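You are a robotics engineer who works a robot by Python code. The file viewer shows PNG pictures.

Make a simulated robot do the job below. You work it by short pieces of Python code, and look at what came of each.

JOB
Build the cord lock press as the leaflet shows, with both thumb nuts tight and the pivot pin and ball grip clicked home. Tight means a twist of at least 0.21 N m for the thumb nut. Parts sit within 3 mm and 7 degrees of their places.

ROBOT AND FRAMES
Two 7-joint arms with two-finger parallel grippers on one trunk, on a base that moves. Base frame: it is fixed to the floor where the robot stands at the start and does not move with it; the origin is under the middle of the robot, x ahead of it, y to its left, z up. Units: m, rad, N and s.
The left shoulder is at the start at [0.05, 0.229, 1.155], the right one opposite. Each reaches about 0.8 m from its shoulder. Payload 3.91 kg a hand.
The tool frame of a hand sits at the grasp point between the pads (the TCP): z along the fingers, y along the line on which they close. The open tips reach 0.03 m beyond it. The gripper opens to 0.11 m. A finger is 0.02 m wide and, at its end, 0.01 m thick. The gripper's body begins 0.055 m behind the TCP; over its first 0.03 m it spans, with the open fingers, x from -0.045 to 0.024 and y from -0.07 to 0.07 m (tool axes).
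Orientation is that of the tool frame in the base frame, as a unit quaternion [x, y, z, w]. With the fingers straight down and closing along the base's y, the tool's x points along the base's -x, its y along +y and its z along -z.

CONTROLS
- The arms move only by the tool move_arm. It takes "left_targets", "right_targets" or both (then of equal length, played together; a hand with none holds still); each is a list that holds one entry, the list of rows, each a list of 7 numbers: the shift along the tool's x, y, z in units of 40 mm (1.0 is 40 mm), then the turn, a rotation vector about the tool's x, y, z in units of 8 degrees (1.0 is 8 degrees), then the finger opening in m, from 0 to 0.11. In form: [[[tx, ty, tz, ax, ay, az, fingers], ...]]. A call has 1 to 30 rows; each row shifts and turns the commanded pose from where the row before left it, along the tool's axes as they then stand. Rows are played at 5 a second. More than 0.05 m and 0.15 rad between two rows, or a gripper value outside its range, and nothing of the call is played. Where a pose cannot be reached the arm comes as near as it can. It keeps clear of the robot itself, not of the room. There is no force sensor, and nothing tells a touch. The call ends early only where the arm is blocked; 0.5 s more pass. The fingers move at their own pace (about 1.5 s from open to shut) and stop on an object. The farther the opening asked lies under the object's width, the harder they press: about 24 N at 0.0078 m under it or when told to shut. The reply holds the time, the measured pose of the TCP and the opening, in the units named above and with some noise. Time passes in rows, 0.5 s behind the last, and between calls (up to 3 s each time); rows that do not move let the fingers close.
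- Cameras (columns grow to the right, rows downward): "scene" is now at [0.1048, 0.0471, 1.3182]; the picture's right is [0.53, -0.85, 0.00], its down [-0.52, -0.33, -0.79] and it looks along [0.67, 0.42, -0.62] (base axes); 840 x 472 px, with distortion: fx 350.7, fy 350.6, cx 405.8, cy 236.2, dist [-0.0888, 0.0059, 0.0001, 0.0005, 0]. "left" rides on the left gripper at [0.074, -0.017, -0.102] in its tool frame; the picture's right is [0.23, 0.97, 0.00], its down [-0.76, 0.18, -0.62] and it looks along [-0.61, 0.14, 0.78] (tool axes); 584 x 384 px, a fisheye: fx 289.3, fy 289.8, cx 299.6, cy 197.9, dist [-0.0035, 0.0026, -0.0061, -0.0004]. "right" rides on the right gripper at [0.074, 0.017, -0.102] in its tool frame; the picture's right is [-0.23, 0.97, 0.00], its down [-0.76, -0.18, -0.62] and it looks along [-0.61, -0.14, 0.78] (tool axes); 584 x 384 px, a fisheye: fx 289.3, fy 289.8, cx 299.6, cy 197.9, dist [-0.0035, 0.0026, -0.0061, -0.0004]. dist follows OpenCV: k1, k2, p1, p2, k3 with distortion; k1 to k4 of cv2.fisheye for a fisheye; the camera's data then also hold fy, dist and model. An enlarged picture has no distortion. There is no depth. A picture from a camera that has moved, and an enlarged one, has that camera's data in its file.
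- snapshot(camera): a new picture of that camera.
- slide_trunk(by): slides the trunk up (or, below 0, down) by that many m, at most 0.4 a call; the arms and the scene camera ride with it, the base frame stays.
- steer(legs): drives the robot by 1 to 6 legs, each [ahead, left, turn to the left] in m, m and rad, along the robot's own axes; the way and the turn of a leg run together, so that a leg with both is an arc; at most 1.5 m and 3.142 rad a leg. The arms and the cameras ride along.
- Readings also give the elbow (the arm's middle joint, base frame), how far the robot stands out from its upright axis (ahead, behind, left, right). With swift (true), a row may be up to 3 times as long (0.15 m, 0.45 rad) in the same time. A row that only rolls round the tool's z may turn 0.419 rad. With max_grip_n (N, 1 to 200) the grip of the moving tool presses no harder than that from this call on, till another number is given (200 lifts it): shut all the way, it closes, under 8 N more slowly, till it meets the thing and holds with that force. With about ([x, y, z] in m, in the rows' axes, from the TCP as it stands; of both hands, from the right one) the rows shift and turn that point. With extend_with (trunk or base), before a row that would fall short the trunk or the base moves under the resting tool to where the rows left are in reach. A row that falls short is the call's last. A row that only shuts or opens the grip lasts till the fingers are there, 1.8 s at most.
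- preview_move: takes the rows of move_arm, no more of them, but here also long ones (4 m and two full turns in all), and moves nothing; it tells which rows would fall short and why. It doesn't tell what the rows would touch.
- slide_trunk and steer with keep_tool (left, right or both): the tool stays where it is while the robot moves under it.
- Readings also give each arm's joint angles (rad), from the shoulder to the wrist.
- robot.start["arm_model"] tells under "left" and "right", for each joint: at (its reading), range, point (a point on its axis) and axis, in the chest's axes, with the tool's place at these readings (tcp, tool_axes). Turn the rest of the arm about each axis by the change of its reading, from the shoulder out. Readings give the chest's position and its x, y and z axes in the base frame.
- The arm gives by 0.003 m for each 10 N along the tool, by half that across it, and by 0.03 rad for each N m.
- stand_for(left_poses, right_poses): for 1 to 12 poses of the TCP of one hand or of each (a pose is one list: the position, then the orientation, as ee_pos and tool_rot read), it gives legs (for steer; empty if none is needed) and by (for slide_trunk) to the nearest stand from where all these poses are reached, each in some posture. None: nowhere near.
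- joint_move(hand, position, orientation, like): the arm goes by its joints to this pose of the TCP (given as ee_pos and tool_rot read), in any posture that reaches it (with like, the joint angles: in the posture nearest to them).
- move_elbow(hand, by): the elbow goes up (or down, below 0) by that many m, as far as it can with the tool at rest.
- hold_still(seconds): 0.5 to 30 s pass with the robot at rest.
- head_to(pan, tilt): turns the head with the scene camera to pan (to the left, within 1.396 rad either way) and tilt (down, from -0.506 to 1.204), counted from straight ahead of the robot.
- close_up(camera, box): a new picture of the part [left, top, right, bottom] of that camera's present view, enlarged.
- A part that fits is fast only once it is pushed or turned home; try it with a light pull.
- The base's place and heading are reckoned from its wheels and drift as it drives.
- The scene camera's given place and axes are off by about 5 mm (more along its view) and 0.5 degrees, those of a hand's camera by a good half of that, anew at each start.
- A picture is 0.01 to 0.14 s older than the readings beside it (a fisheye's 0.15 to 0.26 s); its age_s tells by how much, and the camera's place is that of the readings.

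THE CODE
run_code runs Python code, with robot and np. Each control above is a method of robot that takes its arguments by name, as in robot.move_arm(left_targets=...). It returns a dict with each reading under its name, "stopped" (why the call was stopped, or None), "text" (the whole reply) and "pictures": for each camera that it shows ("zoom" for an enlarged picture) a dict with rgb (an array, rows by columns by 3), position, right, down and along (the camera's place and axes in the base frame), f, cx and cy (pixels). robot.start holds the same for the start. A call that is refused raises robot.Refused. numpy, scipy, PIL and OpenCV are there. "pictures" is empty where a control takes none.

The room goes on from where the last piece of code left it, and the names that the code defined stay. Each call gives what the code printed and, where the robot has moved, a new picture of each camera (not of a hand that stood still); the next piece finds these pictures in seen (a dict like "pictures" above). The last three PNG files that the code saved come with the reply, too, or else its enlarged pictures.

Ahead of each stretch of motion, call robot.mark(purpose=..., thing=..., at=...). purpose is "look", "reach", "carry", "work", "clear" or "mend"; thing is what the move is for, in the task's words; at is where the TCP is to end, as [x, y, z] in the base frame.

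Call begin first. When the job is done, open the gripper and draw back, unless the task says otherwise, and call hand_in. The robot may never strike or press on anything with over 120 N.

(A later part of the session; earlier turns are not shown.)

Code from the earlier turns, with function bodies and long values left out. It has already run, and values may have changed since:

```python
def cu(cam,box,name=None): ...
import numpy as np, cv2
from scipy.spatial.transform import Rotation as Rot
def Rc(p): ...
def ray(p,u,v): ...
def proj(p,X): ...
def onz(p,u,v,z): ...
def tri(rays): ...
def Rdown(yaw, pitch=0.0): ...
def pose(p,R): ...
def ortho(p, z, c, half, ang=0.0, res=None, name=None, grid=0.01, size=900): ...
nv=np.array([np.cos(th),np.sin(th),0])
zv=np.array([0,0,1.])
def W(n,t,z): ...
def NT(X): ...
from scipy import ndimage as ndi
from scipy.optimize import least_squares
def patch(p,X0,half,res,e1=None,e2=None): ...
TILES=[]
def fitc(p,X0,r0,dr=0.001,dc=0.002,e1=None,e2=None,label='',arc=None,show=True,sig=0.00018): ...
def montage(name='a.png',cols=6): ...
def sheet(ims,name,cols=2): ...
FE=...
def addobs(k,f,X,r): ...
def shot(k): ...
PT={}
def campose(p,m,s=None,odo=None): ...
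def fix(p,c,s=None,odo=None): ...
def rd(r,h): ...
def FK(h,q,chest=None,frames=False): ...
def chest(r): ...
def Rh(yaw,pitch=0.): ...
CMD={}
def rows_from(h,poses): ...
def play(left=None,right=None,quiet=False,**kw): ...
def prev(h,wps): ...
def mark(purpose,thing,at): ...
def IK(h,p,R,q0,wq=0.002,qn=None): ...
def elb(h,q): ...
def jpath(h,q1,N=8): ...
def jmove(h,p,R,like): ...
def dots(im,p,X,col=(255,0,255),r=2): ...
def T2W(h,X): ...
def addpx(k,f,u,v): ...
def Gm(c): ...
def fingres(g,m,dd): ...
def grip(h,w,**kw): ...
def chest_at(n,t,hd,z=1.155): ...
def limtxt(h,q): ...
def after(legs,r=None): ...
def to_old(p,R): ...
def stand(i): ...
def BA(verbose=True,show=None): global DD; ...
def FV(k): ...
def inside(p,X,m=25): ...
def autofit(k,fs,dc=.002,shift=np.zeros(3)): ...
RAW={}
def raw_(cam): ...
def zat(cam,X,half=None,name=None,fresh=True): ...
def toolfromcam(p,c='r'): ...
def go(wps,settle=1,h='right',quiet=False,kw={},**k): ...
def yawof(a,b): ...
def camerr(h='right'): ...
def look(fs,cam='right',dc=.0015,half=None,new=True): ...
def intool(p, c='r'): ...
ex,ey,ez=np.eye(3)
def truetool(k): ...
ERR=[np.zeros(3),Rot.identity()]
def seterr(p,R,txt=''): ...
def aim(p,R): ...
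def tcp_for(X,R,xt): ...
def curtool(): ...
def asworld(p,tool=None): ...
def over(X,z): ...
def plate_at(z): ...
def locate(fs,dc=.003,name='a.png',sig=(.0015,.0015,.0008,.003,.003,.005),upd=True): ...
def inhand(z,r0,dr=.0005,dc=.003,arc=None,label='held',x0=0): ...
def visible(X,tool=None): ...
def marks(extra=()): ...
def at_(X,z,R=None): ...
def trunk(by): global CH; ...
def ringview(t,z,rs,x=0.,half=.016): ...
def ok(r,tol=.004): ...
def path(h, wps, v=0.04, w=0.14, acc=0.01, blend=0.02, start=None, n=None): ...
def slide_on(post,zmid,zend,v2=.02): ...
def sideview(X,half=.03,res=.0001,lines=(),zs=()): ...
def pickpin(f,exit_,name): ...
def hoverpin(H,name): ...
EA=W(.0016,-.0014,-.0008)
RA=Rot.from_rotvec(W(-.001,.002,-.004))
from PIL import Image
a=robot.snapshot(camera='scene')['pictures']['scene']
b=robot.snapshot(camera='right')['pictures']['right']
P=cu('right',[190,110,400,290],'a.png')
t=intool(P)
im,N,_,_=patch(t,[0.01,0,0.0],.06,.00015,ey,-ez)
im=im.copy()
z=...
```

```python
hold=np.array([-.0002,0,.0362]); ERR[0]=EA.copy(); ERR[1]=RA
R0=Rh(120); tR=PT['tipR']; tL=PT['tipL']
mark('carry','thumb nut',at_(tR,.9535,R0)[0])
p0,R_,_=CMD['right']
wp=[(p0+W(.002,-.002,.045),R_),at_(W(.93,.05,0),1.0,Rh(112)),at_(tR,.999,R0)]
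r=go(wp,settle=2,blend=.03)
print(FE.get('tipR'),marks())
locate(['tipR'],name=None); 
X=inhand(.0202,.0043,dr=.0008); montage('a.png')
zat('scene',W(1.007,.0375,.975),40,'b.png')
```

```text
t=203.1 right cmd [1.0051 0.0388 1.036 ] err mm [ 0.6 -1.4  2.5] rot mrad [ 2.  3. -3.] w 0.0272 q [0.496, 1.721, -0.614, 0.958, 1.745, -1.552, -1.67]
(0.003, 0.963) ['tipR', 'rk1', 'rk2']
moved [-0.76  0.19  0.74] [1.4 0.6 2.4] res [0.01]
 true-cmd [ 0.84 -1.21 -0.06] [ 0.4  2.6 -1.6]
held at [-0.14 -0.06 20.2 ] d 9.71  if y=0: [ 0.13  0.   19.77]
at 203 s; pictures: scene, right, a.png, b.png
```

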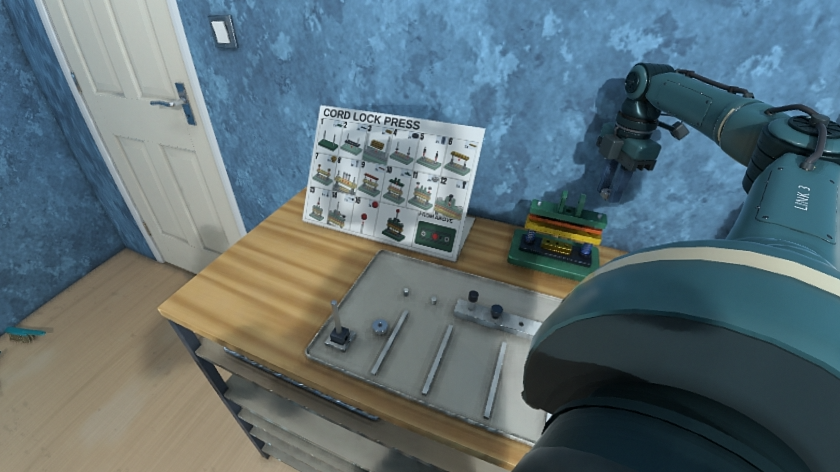

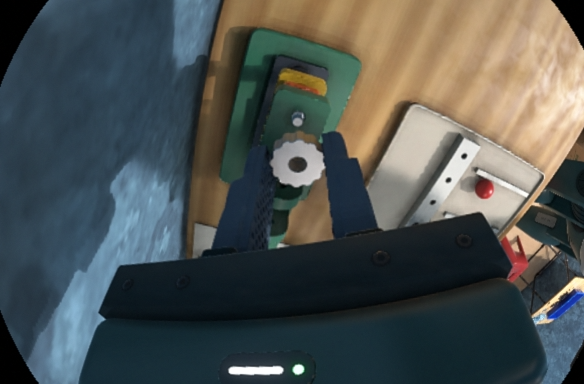

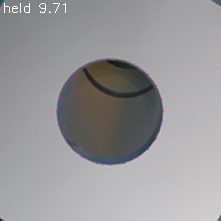

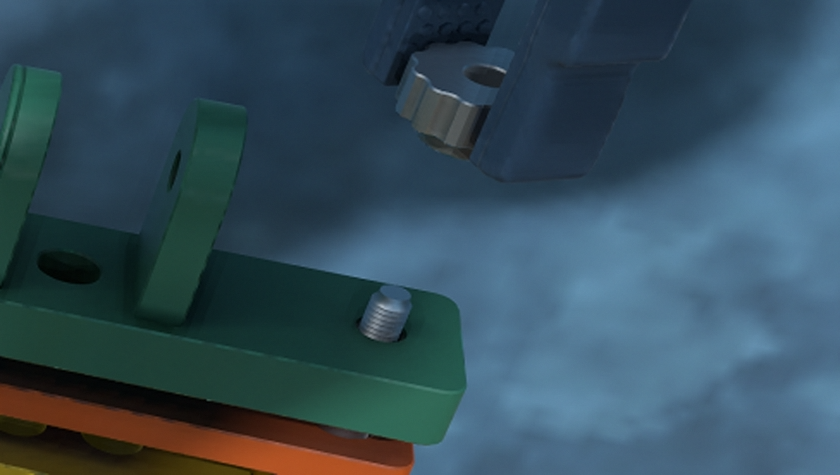

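```python
ERR[0]=W(.0009,-.00125,-.0003); ERR[1]=Rot.from_rotvec(W(0,.0023,-.0025))
r=go([at_(tR,.969,R0)+(None,.02),at_(tR,.9595,R0)+(None,.004)],acc=.008,blend=.002,settle=2)
def nutz(label=''):
    P=raw_('right'); p,R=toolfromcam(P); print('cam z nut bottom %.4f'%((p+R.apply(hold))[2]),'xy',(NT(p+R.apply(hold)-over(POST,0))[:2]*1e3).round(1))
POST=tR; nutz()
im=sideview(W(1.0066,.0375,.965),.025,.00008,lines=(0,),zs=(.9535,.9631,.9695)); Image.fromarray(im).save('a.png')
X=inhand(.0202,.0048,dr=.0005); montage('b.png')
```

```text
t=204.8 right cmd [1.0058 0.0386 0.996 ] err mm [-0.1  0.2  2.5] rot mrad [ 3.  0. -1.] w 0.0272 q [0.485, 1.7, -0.73, 0.962, 1.806, -1.438, -1.676]
cam z nut bottom 0.9600 xy [ 1.1 -0. ]
held at [-0.13 -0.06 20.2 ] d 9.70  if y=0: [ 0.12  0.   19.79]
at 205 s; pictures: scene, right, a.png, b.png
```

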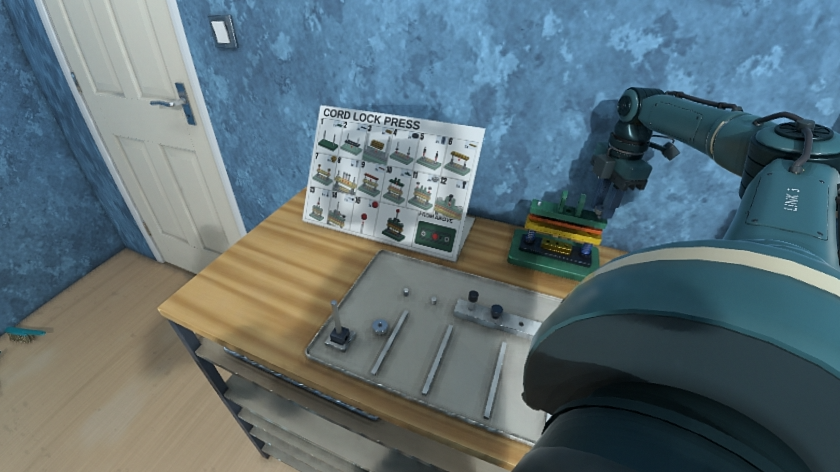

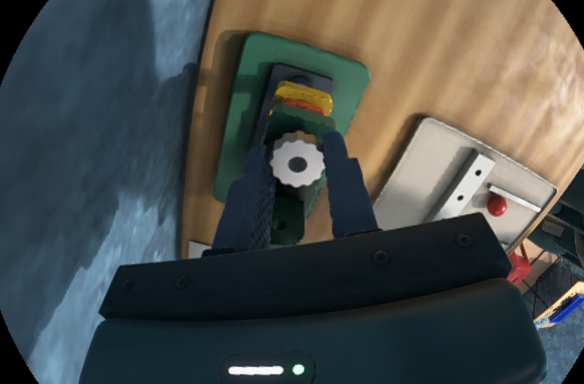

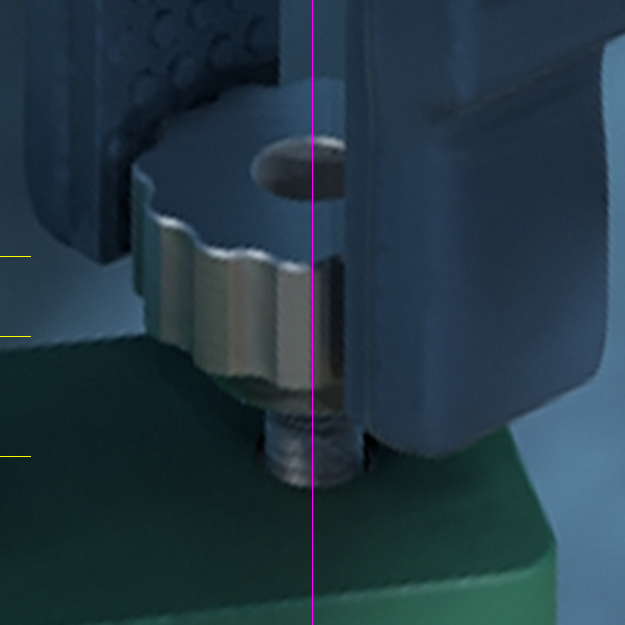

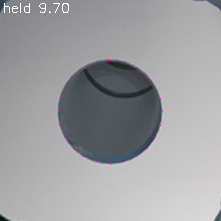

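```python
def roll(p,R,ang,w,mx=.41):
    n=int(np.ceil(abs(ang)/mx+1)); s=np.r_[.5,np.ones(n-2),.5]; s=np.cumsum(s/s.sum())*ang
    return [(p,R*Rot.from_rotvec([0,0,a]),w) for a in s]
mark('work','thumb nut',at_(tR,.9575,R0)[0])
p,R=at_(tR,.9575,R0)
q=[(p,R,0.)]+roll(p,R,np.radians(240),0.)
r=play(right=q+[q[-1]]); nutz()
im=sideview(W(1.0066,.0375,.965),.025,.00008,lines=(0,),zs=(.9535,.9631,.9695)); Image.fromarray(im).save('a.png')
X=inhand(.0202,.0048,dr=.0005); TILES.clear(); cu('right',[249,112,347,210],'b.png')
```

```text
t=207.8 right cmd [1.0058 0.0386 0.994 ] err mm [ 1.3 -0.5 -0.4] rot mrad [ 4.  4. -2.] w 0.0272 q [0.351, 1.719, -0.665, 0.962, 1.869, -1.4, 2.505]
cam z nut bottom 0.9571 xy [-0.   0.3]
held at [ 0.17  0.02 20.2 ] d 8.92  if y=0: [ 0.1   0.   20.31]
at 208 s; pictures: scene, right, a.png, b.png
```

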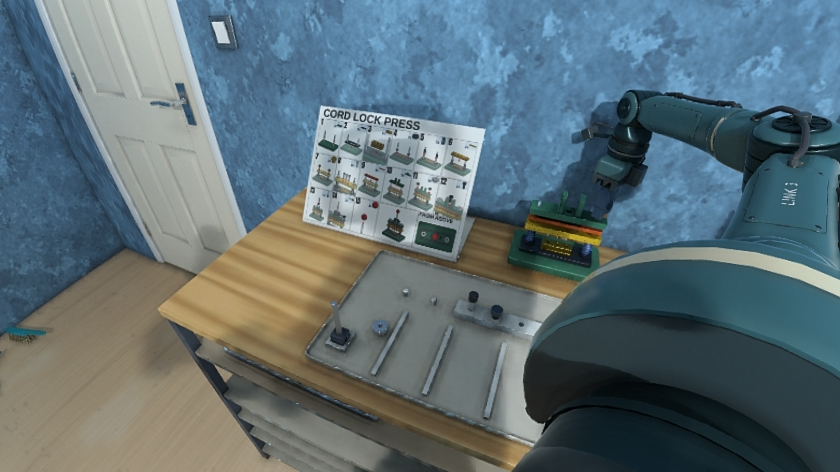

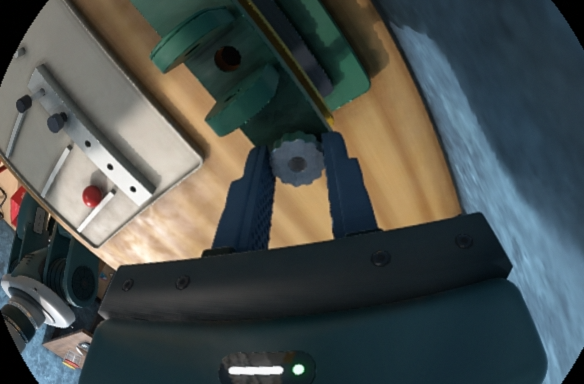

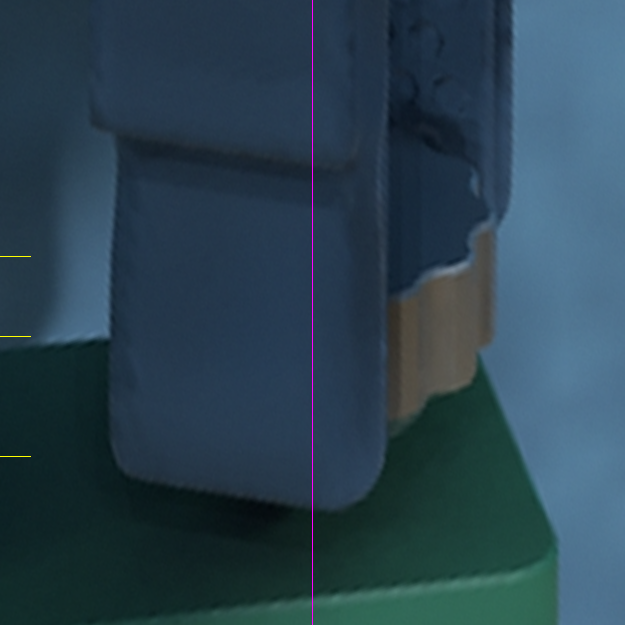

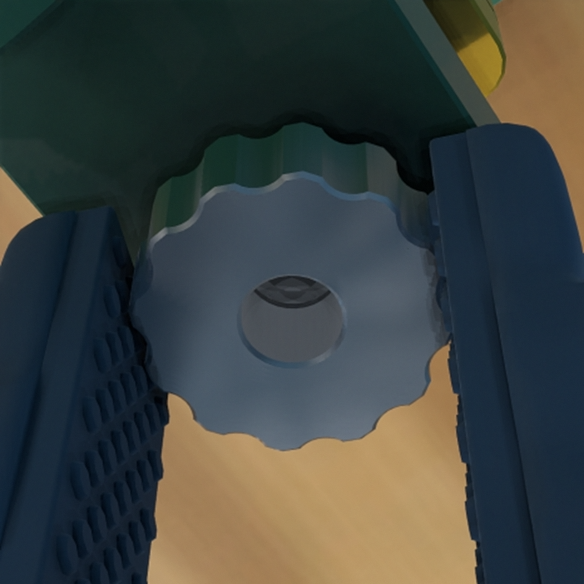

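```python
def phase(z=None,label=''):
    # lobe phase of the nut in the tool frame (deg, mod 30) and place of its hole
    raw_('right'); t=intool(RAW['right']); u,v=proj(t,[0,0,.0202])[0]; P=cu('right',[int(u-49),int(v-49),int(u+49),int(v+49)]); t=intool(P)
    X,r_=fitc(t,[0,0,.0202],.0047,dr=.0004,dc=.003,e1=ey,e2=-ex,show=False,sig=.00012)
    im,N,_,_=patch(t,X,.018,.00008,ey,-ex); g=im.astype(float)
    A=np.radians(np.r_[np.arange(-50,50,1.),np.arange(130,230,1.)]); rr=.0133/.00008
    val=np.stack([ndi.map_coordinates(ndi.gaussian_filter(g[...,k],1.5),[N-rr*np.cos(A),N+rr*np.sin(A)],order=1) for k in range(3)],-1)
    ref=np.stack([ndi.map_coordinates(ndi.gaussian_filter(g[...,k],1.5),[N-.0115/.00008*np.cos(A),N+.0115/.00008*np.sin(A)],order=1) for k in range(3)],-1)
    d=-np.linalg.norm(val-ref,axis=1); d-=d.mean(); ph=np.degrees(np.angle((d*np.exp(12j*A)).sum()))/12
    im=im.copy()
    for k in range(12):
        a=np.radians(ph+30*k); cv2.circle(im,(int(N+rr*np.sin(a)),int(N-rr*np.cos(a))),2,(255,0,255),-1)
    print(label,'hole at',(X*1e3).round(2),'d %.2f'%(2e3*r_),'phase %.1f'%ph); return im
ims=[phase(label='end of stroke')]
p,R,_=CMD['right']
q=[(p,R,.035)]+roll(p,R,-np.radians(240),.035)
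r=play(right=q+[q[-1]]); nutz()
ims.append(phase(label='open')); sheet(ims,'b.png')
im=sideview(W(1.0066,.0375,.965),.025,.00008,lines=(0,),zs=(.9535,.9631,.9695)); Image.fromarray(im).save('a.png')
```

```text
end of stroke hole at [ 0.17  0.02 20.2 ] d 8.93 phase -13.6
t=211.0 right cmd [1.0058 0.0386 0.994 ] err mm [1.2 0.1 2.1] rot mrad [-1.  1.  1.] w 0.0348 q [0.52, 1.688, -0.756, 0.956, 1.789, -1.442, -1.677]
cam z nut bottom 0.9580 xy [0.9 0.1]
open hole at [ 0.29  0.89 20.2 ] d 9.62 phase 11.9
at 211 s; pictures: scene, right, b.png, a.png
```

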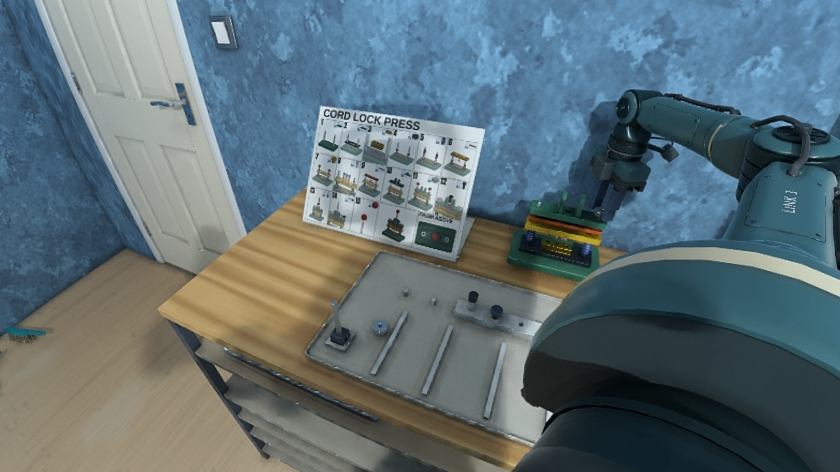

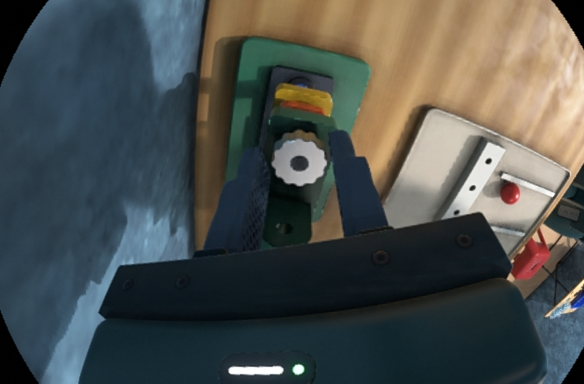

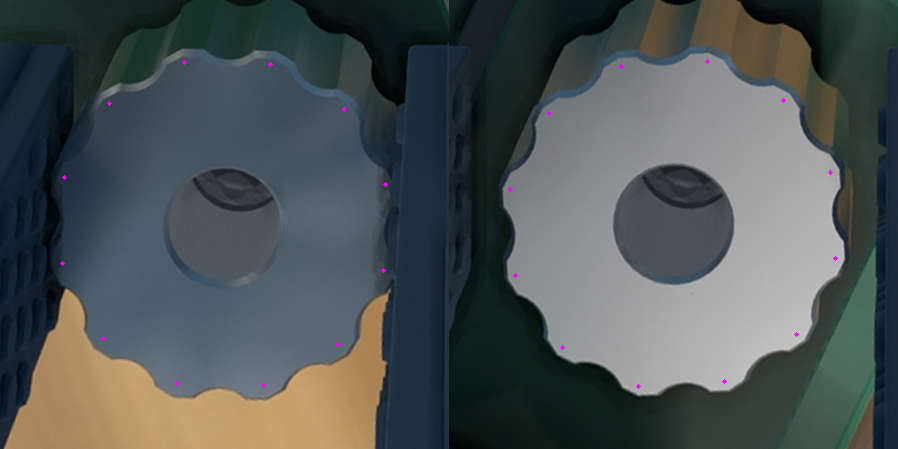

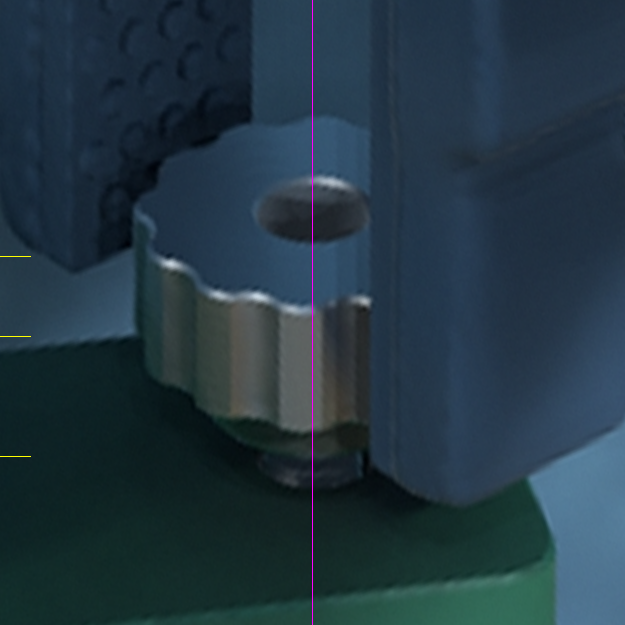

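```python
def stroke(post,zb,ang=240,back=True):
    p,R,_=CMD['right']; p2=np.array([p[0],p[1],at_(post,zb,R0)[0][2]])
    q=[(p,R,0.),(p2,R,0.)]+roll(p2,R,np.radians(ang),0.)
    r=play(right=q+[q[-1]]); nutz(); return r
def windback(ang=240,w=.035):
    p,R,_=CMD['right']; q=[(p,R,w)]+roll(p,R,-np.radians(ang),w)
    r=play(right=q); return r
r=stroke(tR,.9560)
ims=[phase(label='end of stroke')]
im=sideview(W(1.0066,.0375,.965),.025,.00008,lines=(0,),zs=(.9535,.9631,.9695)); Image.fromarray(im).save('a.png'); sheet(ims,'b.png')
```

```text
t=214.6 right cmd [1.0058 0.0386 0.9925] err mm [ 0.7 -0.5  2.5] rot mrad [-4.  5. -7.] w 0.0276 q [0.312, 1.717, -0.625, 0.953, 1.866, -1.407, 2.508]
cam z nut bottom 0.9552 xy [0.6 0.8]
end of stroke hole at [-0.05  0.07 20.2 ] d 9.50 phase -14.0
at 215 s; pictures: scene, right, a.png, b.png
```

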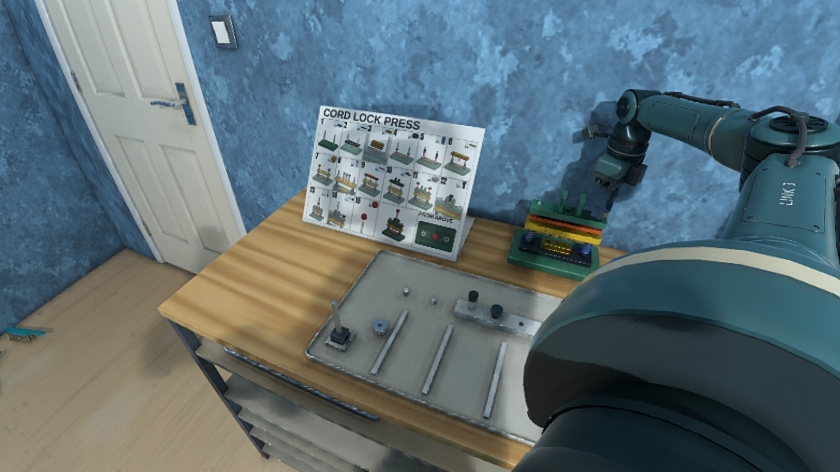

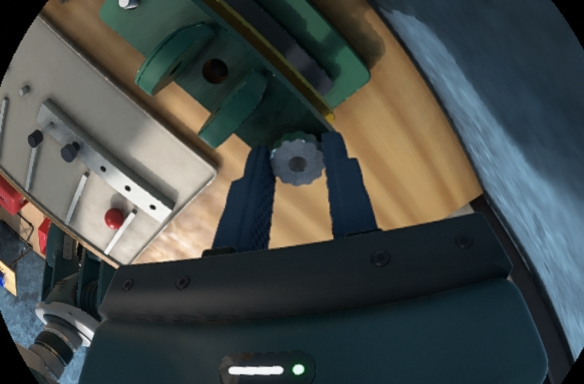

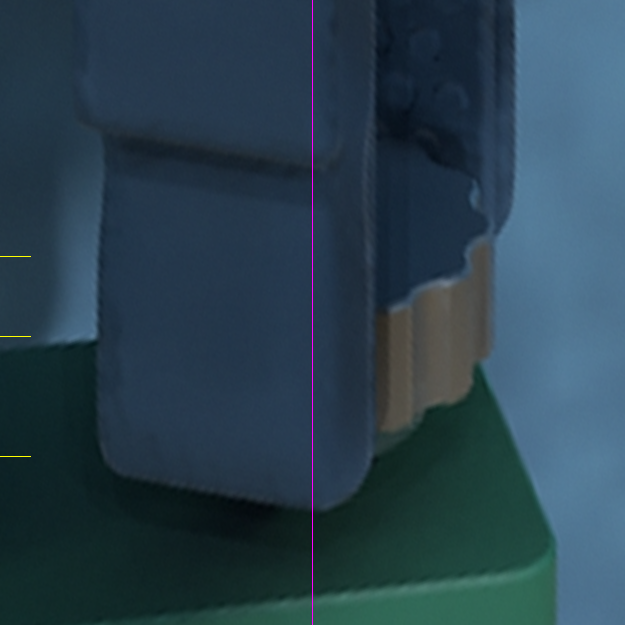

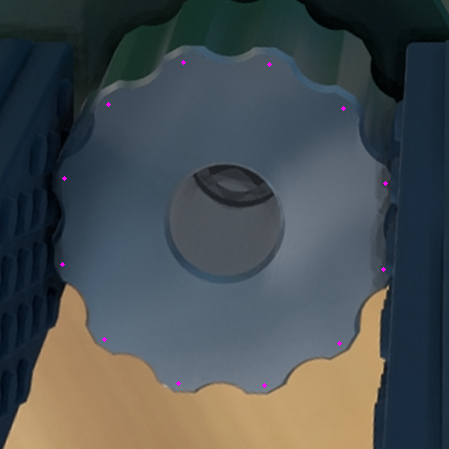

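```python
def cycle(post,zb,ang=240,w=.035,mx=.41):
    p,R,_=CMD['right']; Rb=R*Rot.from_rotvec([0,0,-np.radians(ang)]); p2=np.array([p[0],p[1],at_(post,zb,R0)[0][2]])
    q=[(p,R,w)]+roll(p,R,-np.radians(ang),w)+[(p,Rb,0.),(p2,Rb,0.)]+roll(p2,Rb,np.radians(ang),0.,mx)
    r=play(right=q+[q[-1]]); nutz(); return r
def side(post): return sideview(over(post,.965),.02,.00008,lines=(0,),zs=(.9535,.9631,.9695))
S=[side(tR)]; ims=[]
for zb in (.9553,.9545):
    r=cycle(tR,zb); ims.append(phase()); S.append(side(tR))
sheet(S,'a.png',3); sheet(ims,'b.png')
```

```text
t=222.0 right cmd [1.0058 0.0386 0.9918] err mm [ 1.  -1.1  0.6] rot mrad [ 1.  0. -2.] w 0.0276 q [0.37, 1.712, -0.682, 0.963, 1.862, -1.395, 2.508]
cam z nut bottom 0.9554 xy [-0.3 -0.4]
 hole at [-0.98 -0.13 20.2 ] d 9.63 phase -14.3
t=228.7 right cmd [1.0058 0.0386 0.991 ] err mm [ 1.  -1.4  1.8] rot mrad [ 5.  5. -7.] w 0.0276 q [0.319, 1.719, -0.644, 0.955, 1.88, -1.395, 2.503]
cam z nut bottom 0.9548 xy [-0.6  0.1]
 hole at [ 0.32  0.09 20.2 ] d 8.88 phase -14.2
at 229 s; pictures: scene, a.png, b.png
```

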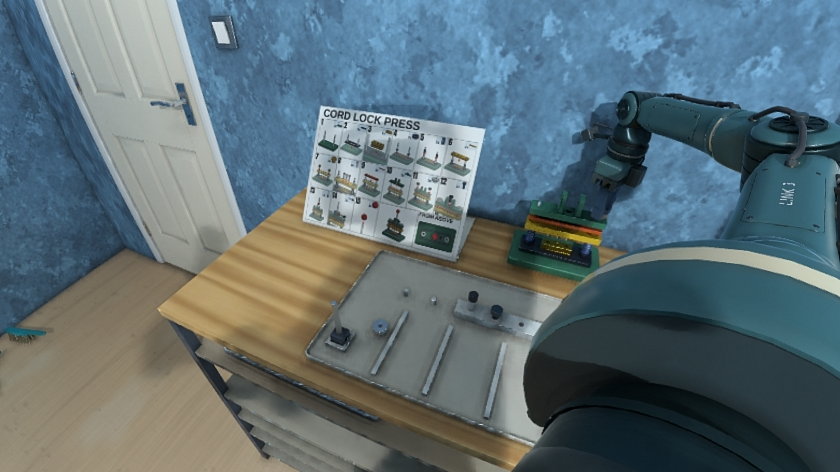

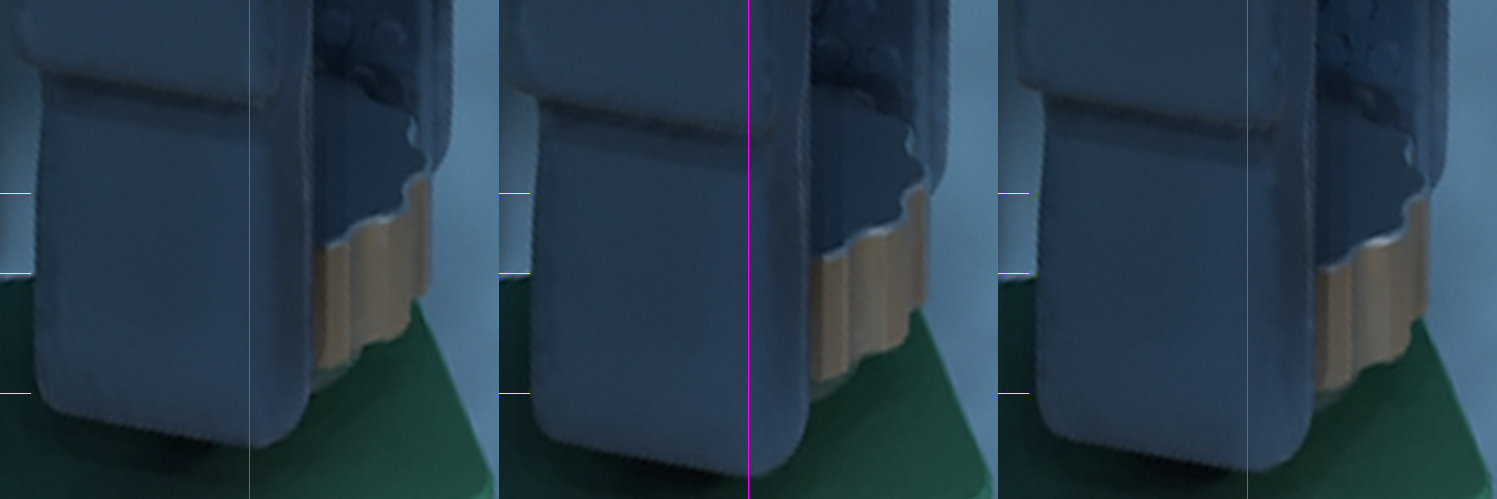

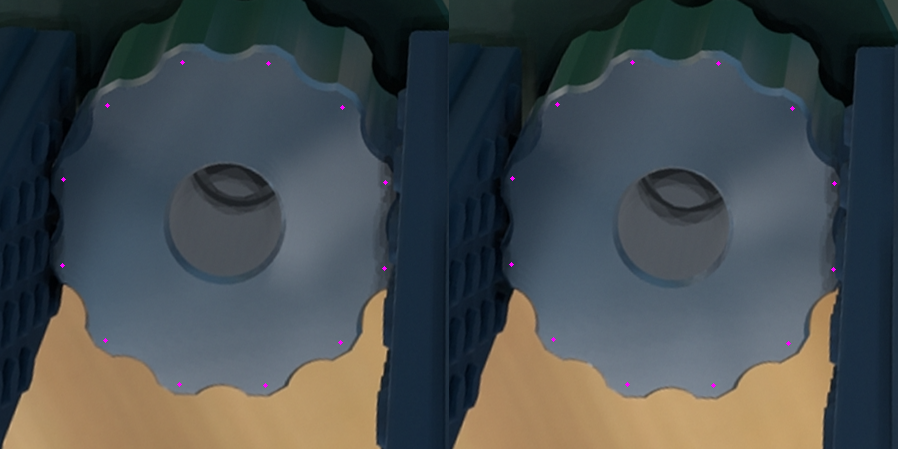

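```python
S=[side(tR)]; ims=[]
r=cycle(tR,.9537); ims.append(phase()); S.append(side(tR)); camerr()
sheet(S,'a.png',3); sheet(ims,'b.png')
```

```text
t=235.3 right cmd [1.0058 0.0386 0.9902] err mm [ 1.  -1.4  2.1] rot mrad [ 2.  3. -5.] w 0.0274 q [0.297, 1.723, -0.632, 0.956, 1.887, -1.391, 2.501]
cam z nut bottom 0.9551 xy [-0.6  0.3]
 hole at [ 0.64  0.15 20.2 ] d 8.84 phase -14.3
   cam-based err [ 0.3 -0.7  1.1] [ 2.6  2.7 -4.3] age 0.243
at 235 s; pictures: scene, a.png, b.png
```

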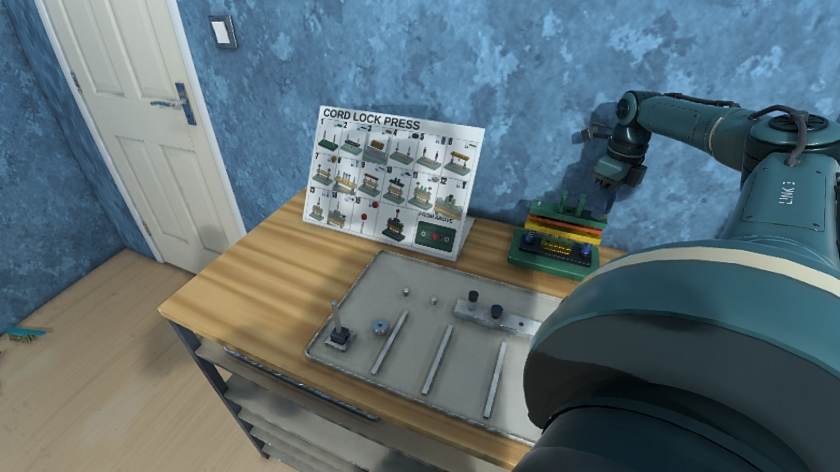

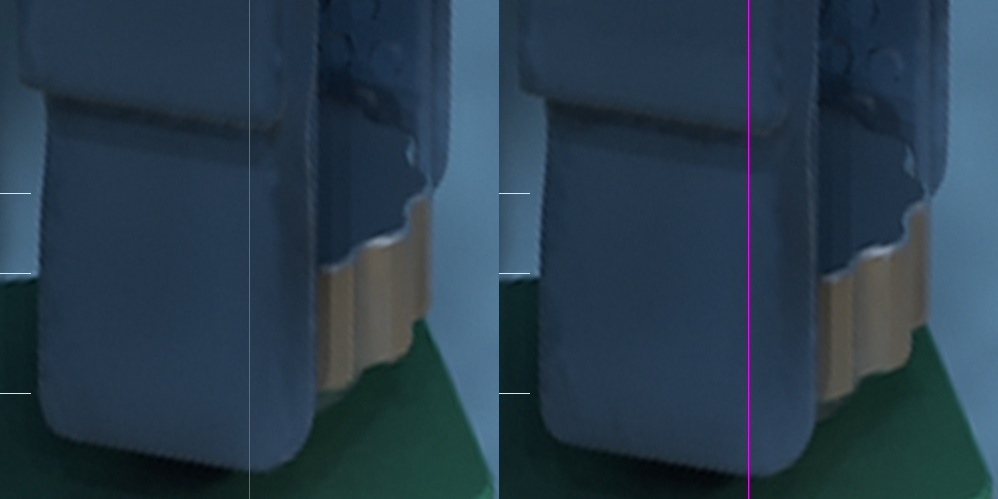

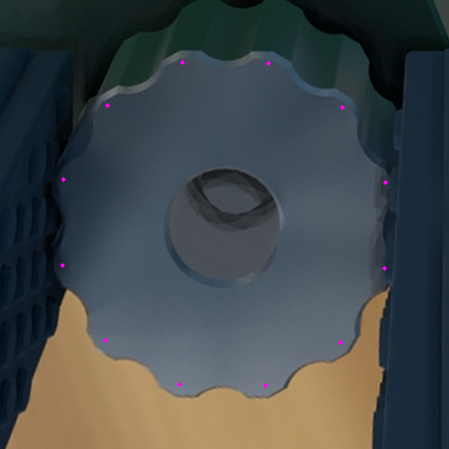

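```python
def twist():
    P=raw_('right'); p,R=toolfromcam(P); return (R*CMD['right'][1].inv()).as_rotvec()[2]*1e3
def turn(ang,mx=.3):
    p,R,_=CMD['right']; q=roll(p,R,np.radians(ang),0.,mx); return play(right=q+[q[-1]])
p,R,_=CMD['right']; Rb=R*Rot.from_rotvec([0,0,-np.radians(240)])
q=[(p,R,.035)]+roll(p,R,-np.radians(240),.035)+[(p,Rb,0.)]+roll(p,Rb,np.radians(105),0.)
r=play(right=q+[q[-1]]); print('twist',twist()); ims=[phase()]; S=[side(tR)]
sheet(S,'a.png',3); sheet(ims,'b.png')
```

```text
t=240.5 right cmd [1.0058 0.0386 0.9902] err mm [ 0.6 -1.5  1.7] rot mrad [-0.  4. -5.] w 0.0274 q [0.459, 1.698, -0.726, 0.962, 1.819, -1.424, 0.159]
twist -4.374499424965626
 hole at [ 0.34  0.19 20.2 ] d 8.85 phase -14.7
at 240 s; pictures: scene, right, a.png, b.png
```

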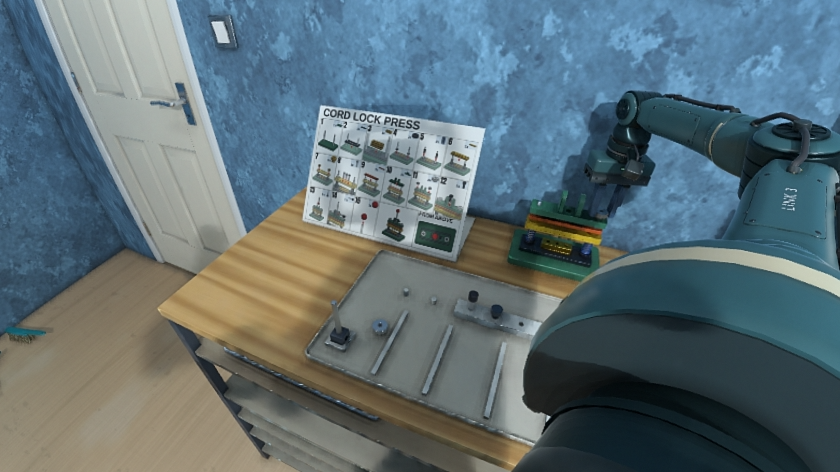

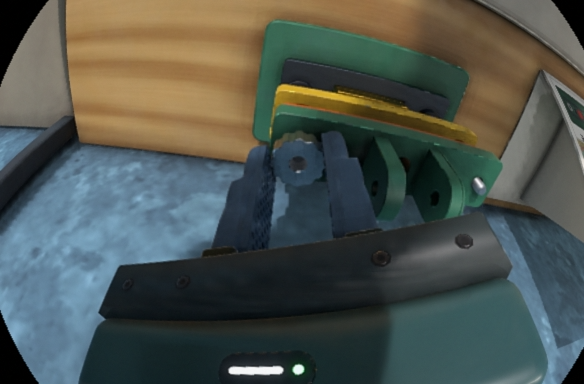

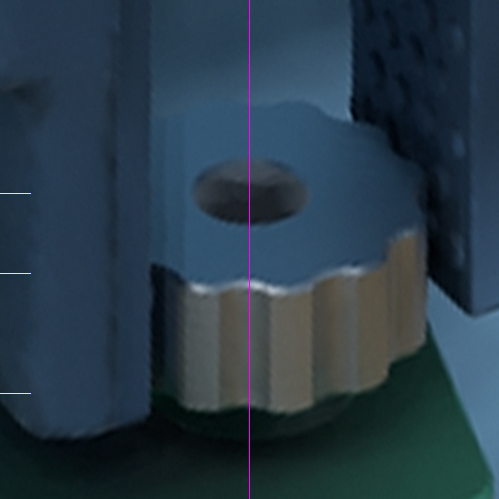

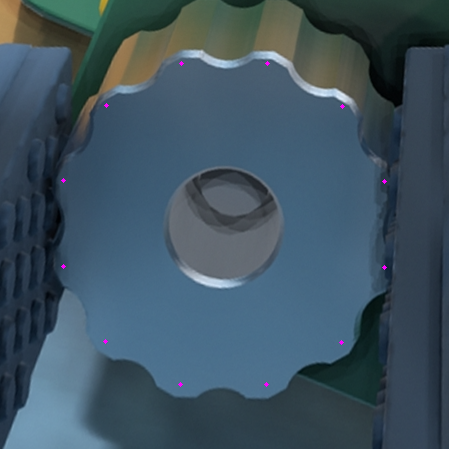

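```python
ims=[];S=[]
for k in range(3):
    r=turn(45); tw=twist(); print('twist',tw); ims.append(phase()); S.append(side(tR))
    if tw>4 or r['right_width']>.0279: break
sheet(S,'a.png',3); sheet(ims,'b.png',3)
```

```text
t=241.7 right cmd [1.0058 0.0386 0.9902] err mm [-0.5 -0.4  1.8] rot mrad [ 0.  2. -5.] w 0.0274 q [0.44, 1.703, -0.717, 0.963, 1.829, -1.417, 0.944]
twist -5.573849610247418
 hole at [ 0.37  0.19 20.2 ] d 8.84 phase -14.6
t=242.8 right cmd [1.0058 0.0386 0.9902] err mm [-0.2 -0.4  1.6] rot mrad [ 0.  2. -3.] w 0.0274 q [0.328, 1.716, -0.646, 0.956, 1.869, -1.4, 1.719]
twist -3.27313242672352
 hole at [ 0.37  0.17 20.2 ] d 8.84 phase -14.1
t=243.9 right cmd [1.0058 0.0386 0.9902] err mm [ 0.  -0.4  1.5] rot mrad [ 3.  1. -6.] w 0.0272 q [0.305, 1.726, -0.642, 0.96, 1.89, -1.388, 2.506]
twist -7.146866357281469
 hole at [ 0.37  0.16 20.2 ] d 8.85 phase -14.2
at 244 s; pictures: scene, right, a.png, b.png
```

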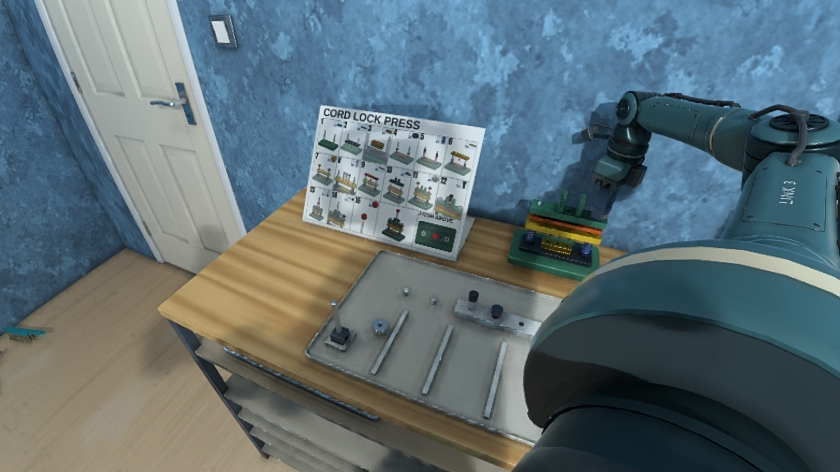

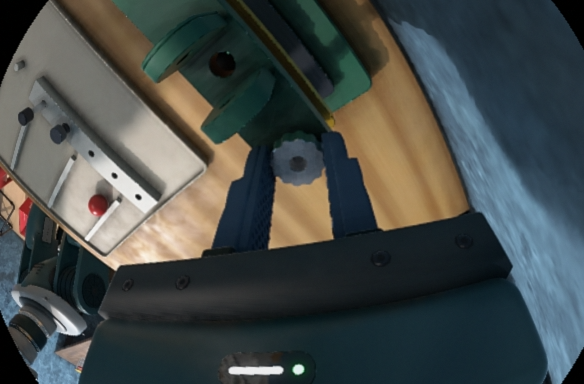

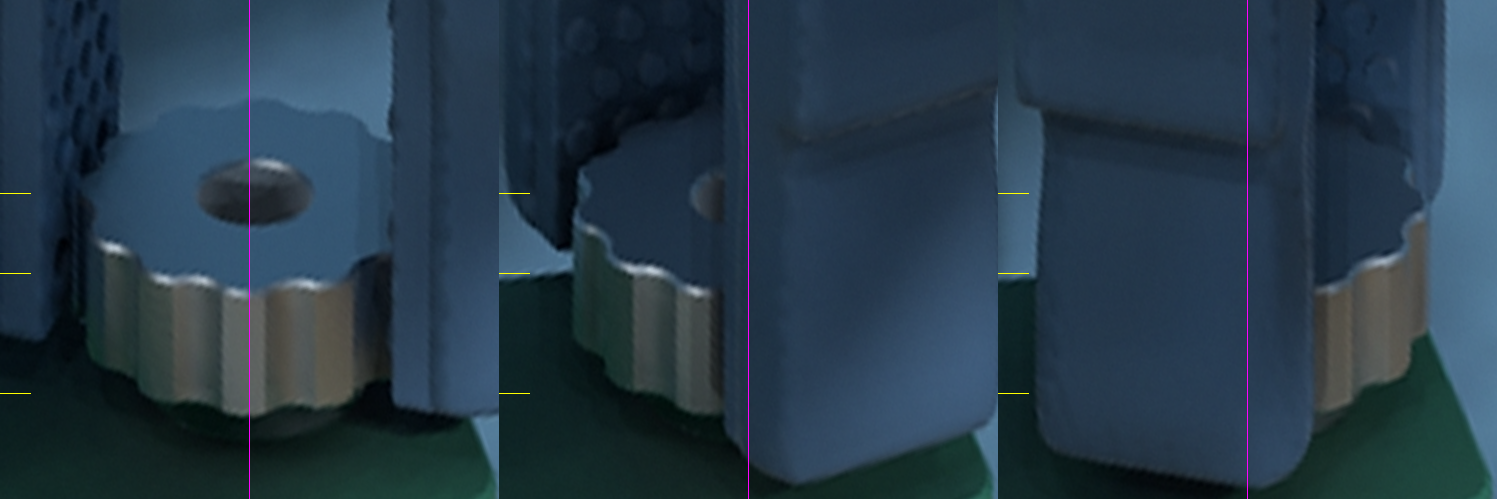

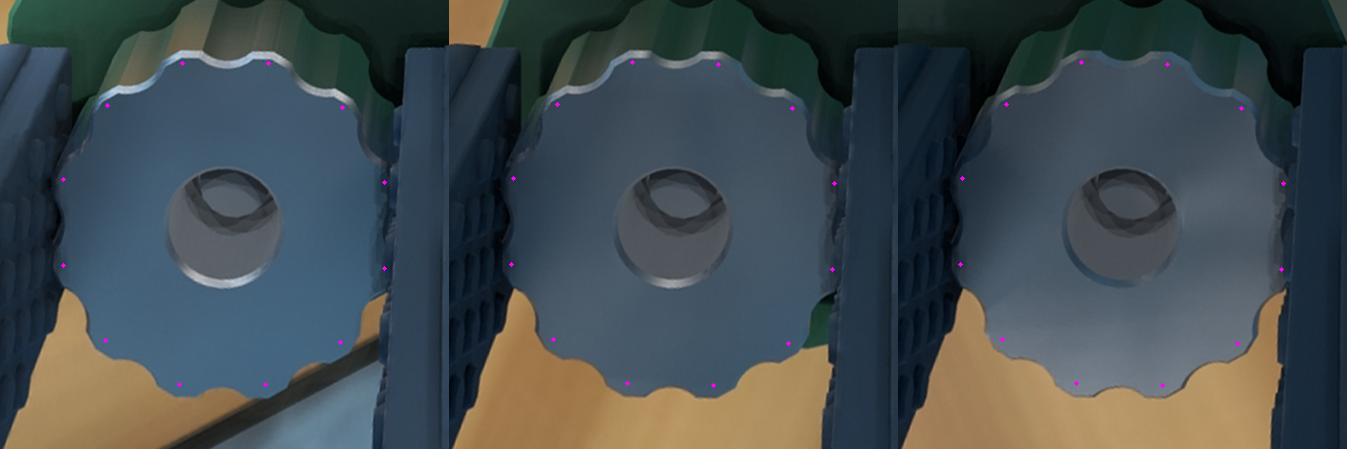

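```python
def regrip_turn(post,zb,back,ang):
    p,R,_=CMD['right']; Rb=R*Rot.from_rotvec([0,0,-np.radians(back)]); p2=np.array([p[0],p[1],at_(post,zb,R0)[0][2]])
    q=[(p,R,.035)]+roll(p,R,-np.radians(back),.035)+[(p,Rb,0.),(p2,Rb,0.)]+roll(p2,Rb,np.radians(ang),0.)
    return play(right=q+[q[-1]])
r=regrip_turn(tR,.9528,240,135); tw=twist(); print('twist',tw); ims=[phase()]; S=[side(tR)]
for k in range(2):
    if tw>2 or r['right_width']>.0279: break
    r=turn(52.5); tw=twist(); print('twist',tw); ims.append(phase()); S.append(side(tR))
sheet(S,'a.png',3); sheet(ims,'b.png',3)
```

```text
t=250.1 right cmd [1.0058 0.0386 0.9893] err mm [-0.1 -0.6  2.7] rot mrad [-0.  2.  3.] w 0.0277 q [0.461, 1.695, -0.724, 0.96, 1.812, -1.424, 0.675]
twist 4.440081348212843
 hole at [ 0.67  0.12 20.2 ] d 9.43 phase -4.6
at 250 s; pictures: scene, right, a.png, b.png
```

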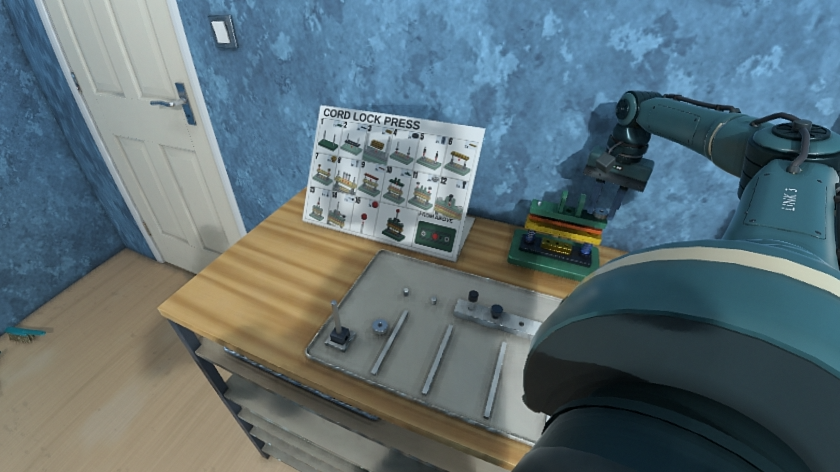

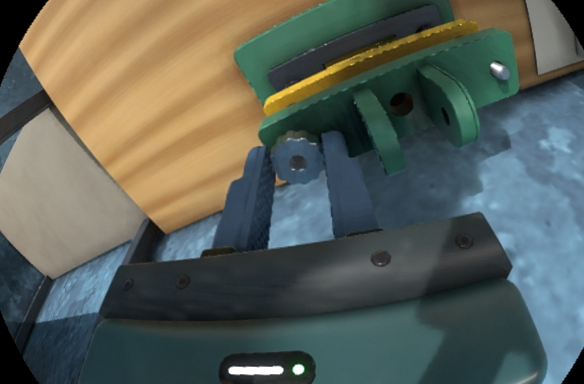

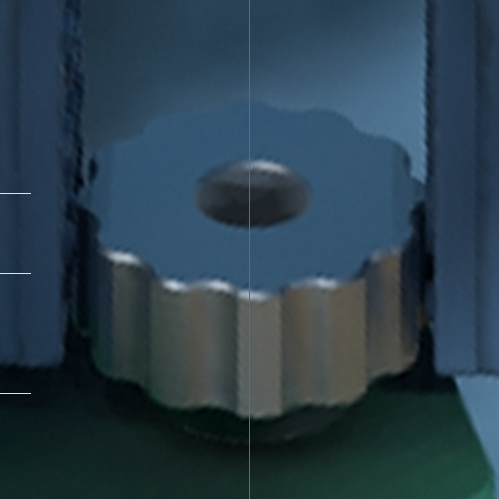

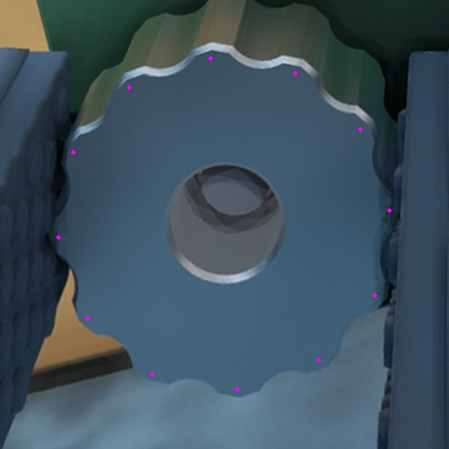

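```python
def tw_avg(n=8): 
    a=np.array([twist() for _ in range(n)]); return a.mean().round(1),a.std().round(1)
print('before',tw_avg()); S=[side(tR)]
r=turn(24,mx=.15); print('after',tw_avg()); ims=[phase()]; S.append(side(tR)); A0=raw_('right')
sheet(S,'a.png',3); sheet(ims,'b.png',3)
```

```text
before (np.float64(4.4), np.float64(0.0))
t=251.4 right cmd [1.0058 0.0386 0.9893] err mm [ 1.5 -2.1  2.8] rot mrad [-0.  2. -1.] w 0.0283 q [0.382, 1.698, -0.668, 0.948, 1.836, -1.414, 1.089]
after (np.float64(-1.1), np.float64(0.0))
 hole at [ 1.63  0.11 20.2 ] d 9.51 phase 2.0
at 251 s; pictures: scene, right, a.png, b.png
```

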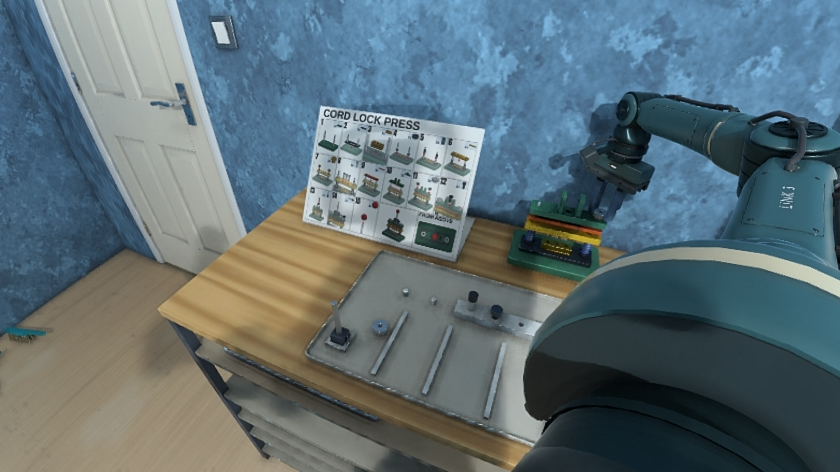

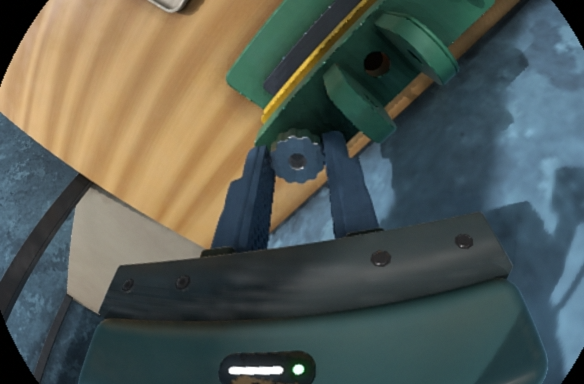

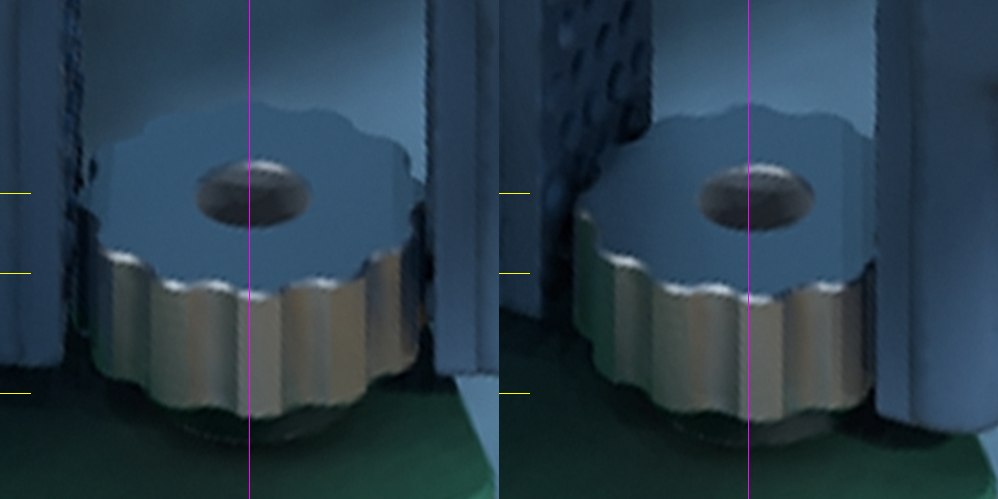

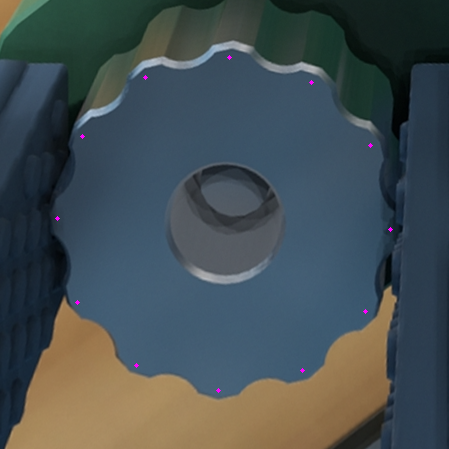

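```python
def camrot(A,B):
    # small rigid motion of the hand camera between two pictures, from background features
    ga=cv2.cvtColor(A['rgb'],cv2.COLOR_RGB2GRAY); gb=cv2.cvtColor(B['rgb'],cv2.COLOR_RGB2GRAY)
    m=np.zeros_like(ga); cv2.circle(m,(299,197),285,255,-1); m[205:,85:545]=0; m[110:260,180:410]=0
    p0=cv2.goodFeaturesToTrack(ga,500,.004,5,mask=m); p1,st,e=cv2.calcOpticalFlowPyrLK(ga,gb,p0,None,winSize=(21,21),maxLevel=2)
    p0=p0[st[:,0]==1,0]; p1=p1[st[:,0]==1,0]
    o=A['position']; d0=np.array([ray(A,u,v)[1] for u,v in p0]); d1=np.array([ray(A,u,v)[1] for u,v in p1])
    s=np.where(d0[:,2]<-.05,(o[2]-.82)/np.maximum(-d0[:,2],.05),1.); sw=(1.11-o@nv)/np.maximum(d0@nv,.02); dist=np.minimum(np.minimum(s,sw),1.)
    X=d0*dist[:,None]
    def f(x):
        v=Rot.from_rotvec(x[:3]).inv().apply(X-x[3:]); v/=np.linalg.norm(v,axis=1)[:,None]; return np.r_[(v-d1).ravel()*1e3,x[3:]*500]
    s=least_squares(f,np.zeros(6),loss='soft_l1',f_scale=.4,x_scale=.001); print(len(p0),'features, turn mrad',(NT(s.x[:3])*1e3).round(1),'shift mm',(NT(s.x[3:])*1e3).round(2),'res',np.median(abs(s.fun)).round(2)); return s.x
print(ray(A0,100,100))
A0=raw_('right')
mark('clear','thumb nut',CMD['right'][0]+.045*zv)
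p,R,_=CMD['right']; r=play(right=[(p,R,.036),(p,R,.036)])
A1=raw_('right'); camrot(A0,A1); print(twist()); Image.fromarray(side(tR)).save('a.png')
```

```text
(array([0.9321, 0.254 , 1.0947]), array([-0.2704, -0.6018, -0.7515]))
t=252.1 right cmd [1.0058 0.0386 0.9893] err mm [ 2.  -0.5  1. ] rot mrad [ 1.  4. -1.] w 0.0359 q [0.382, 1.696, -0.667, 0.948, 1.834, -1.414, 1.091]
500 features, turn mrad [ -0.4   9.2 -18.5] shift mm [ 4.67  2.62 -0.93] res 1.05
-2.2783763026430575
at 252 s; pictures: scene, right, a.png
```

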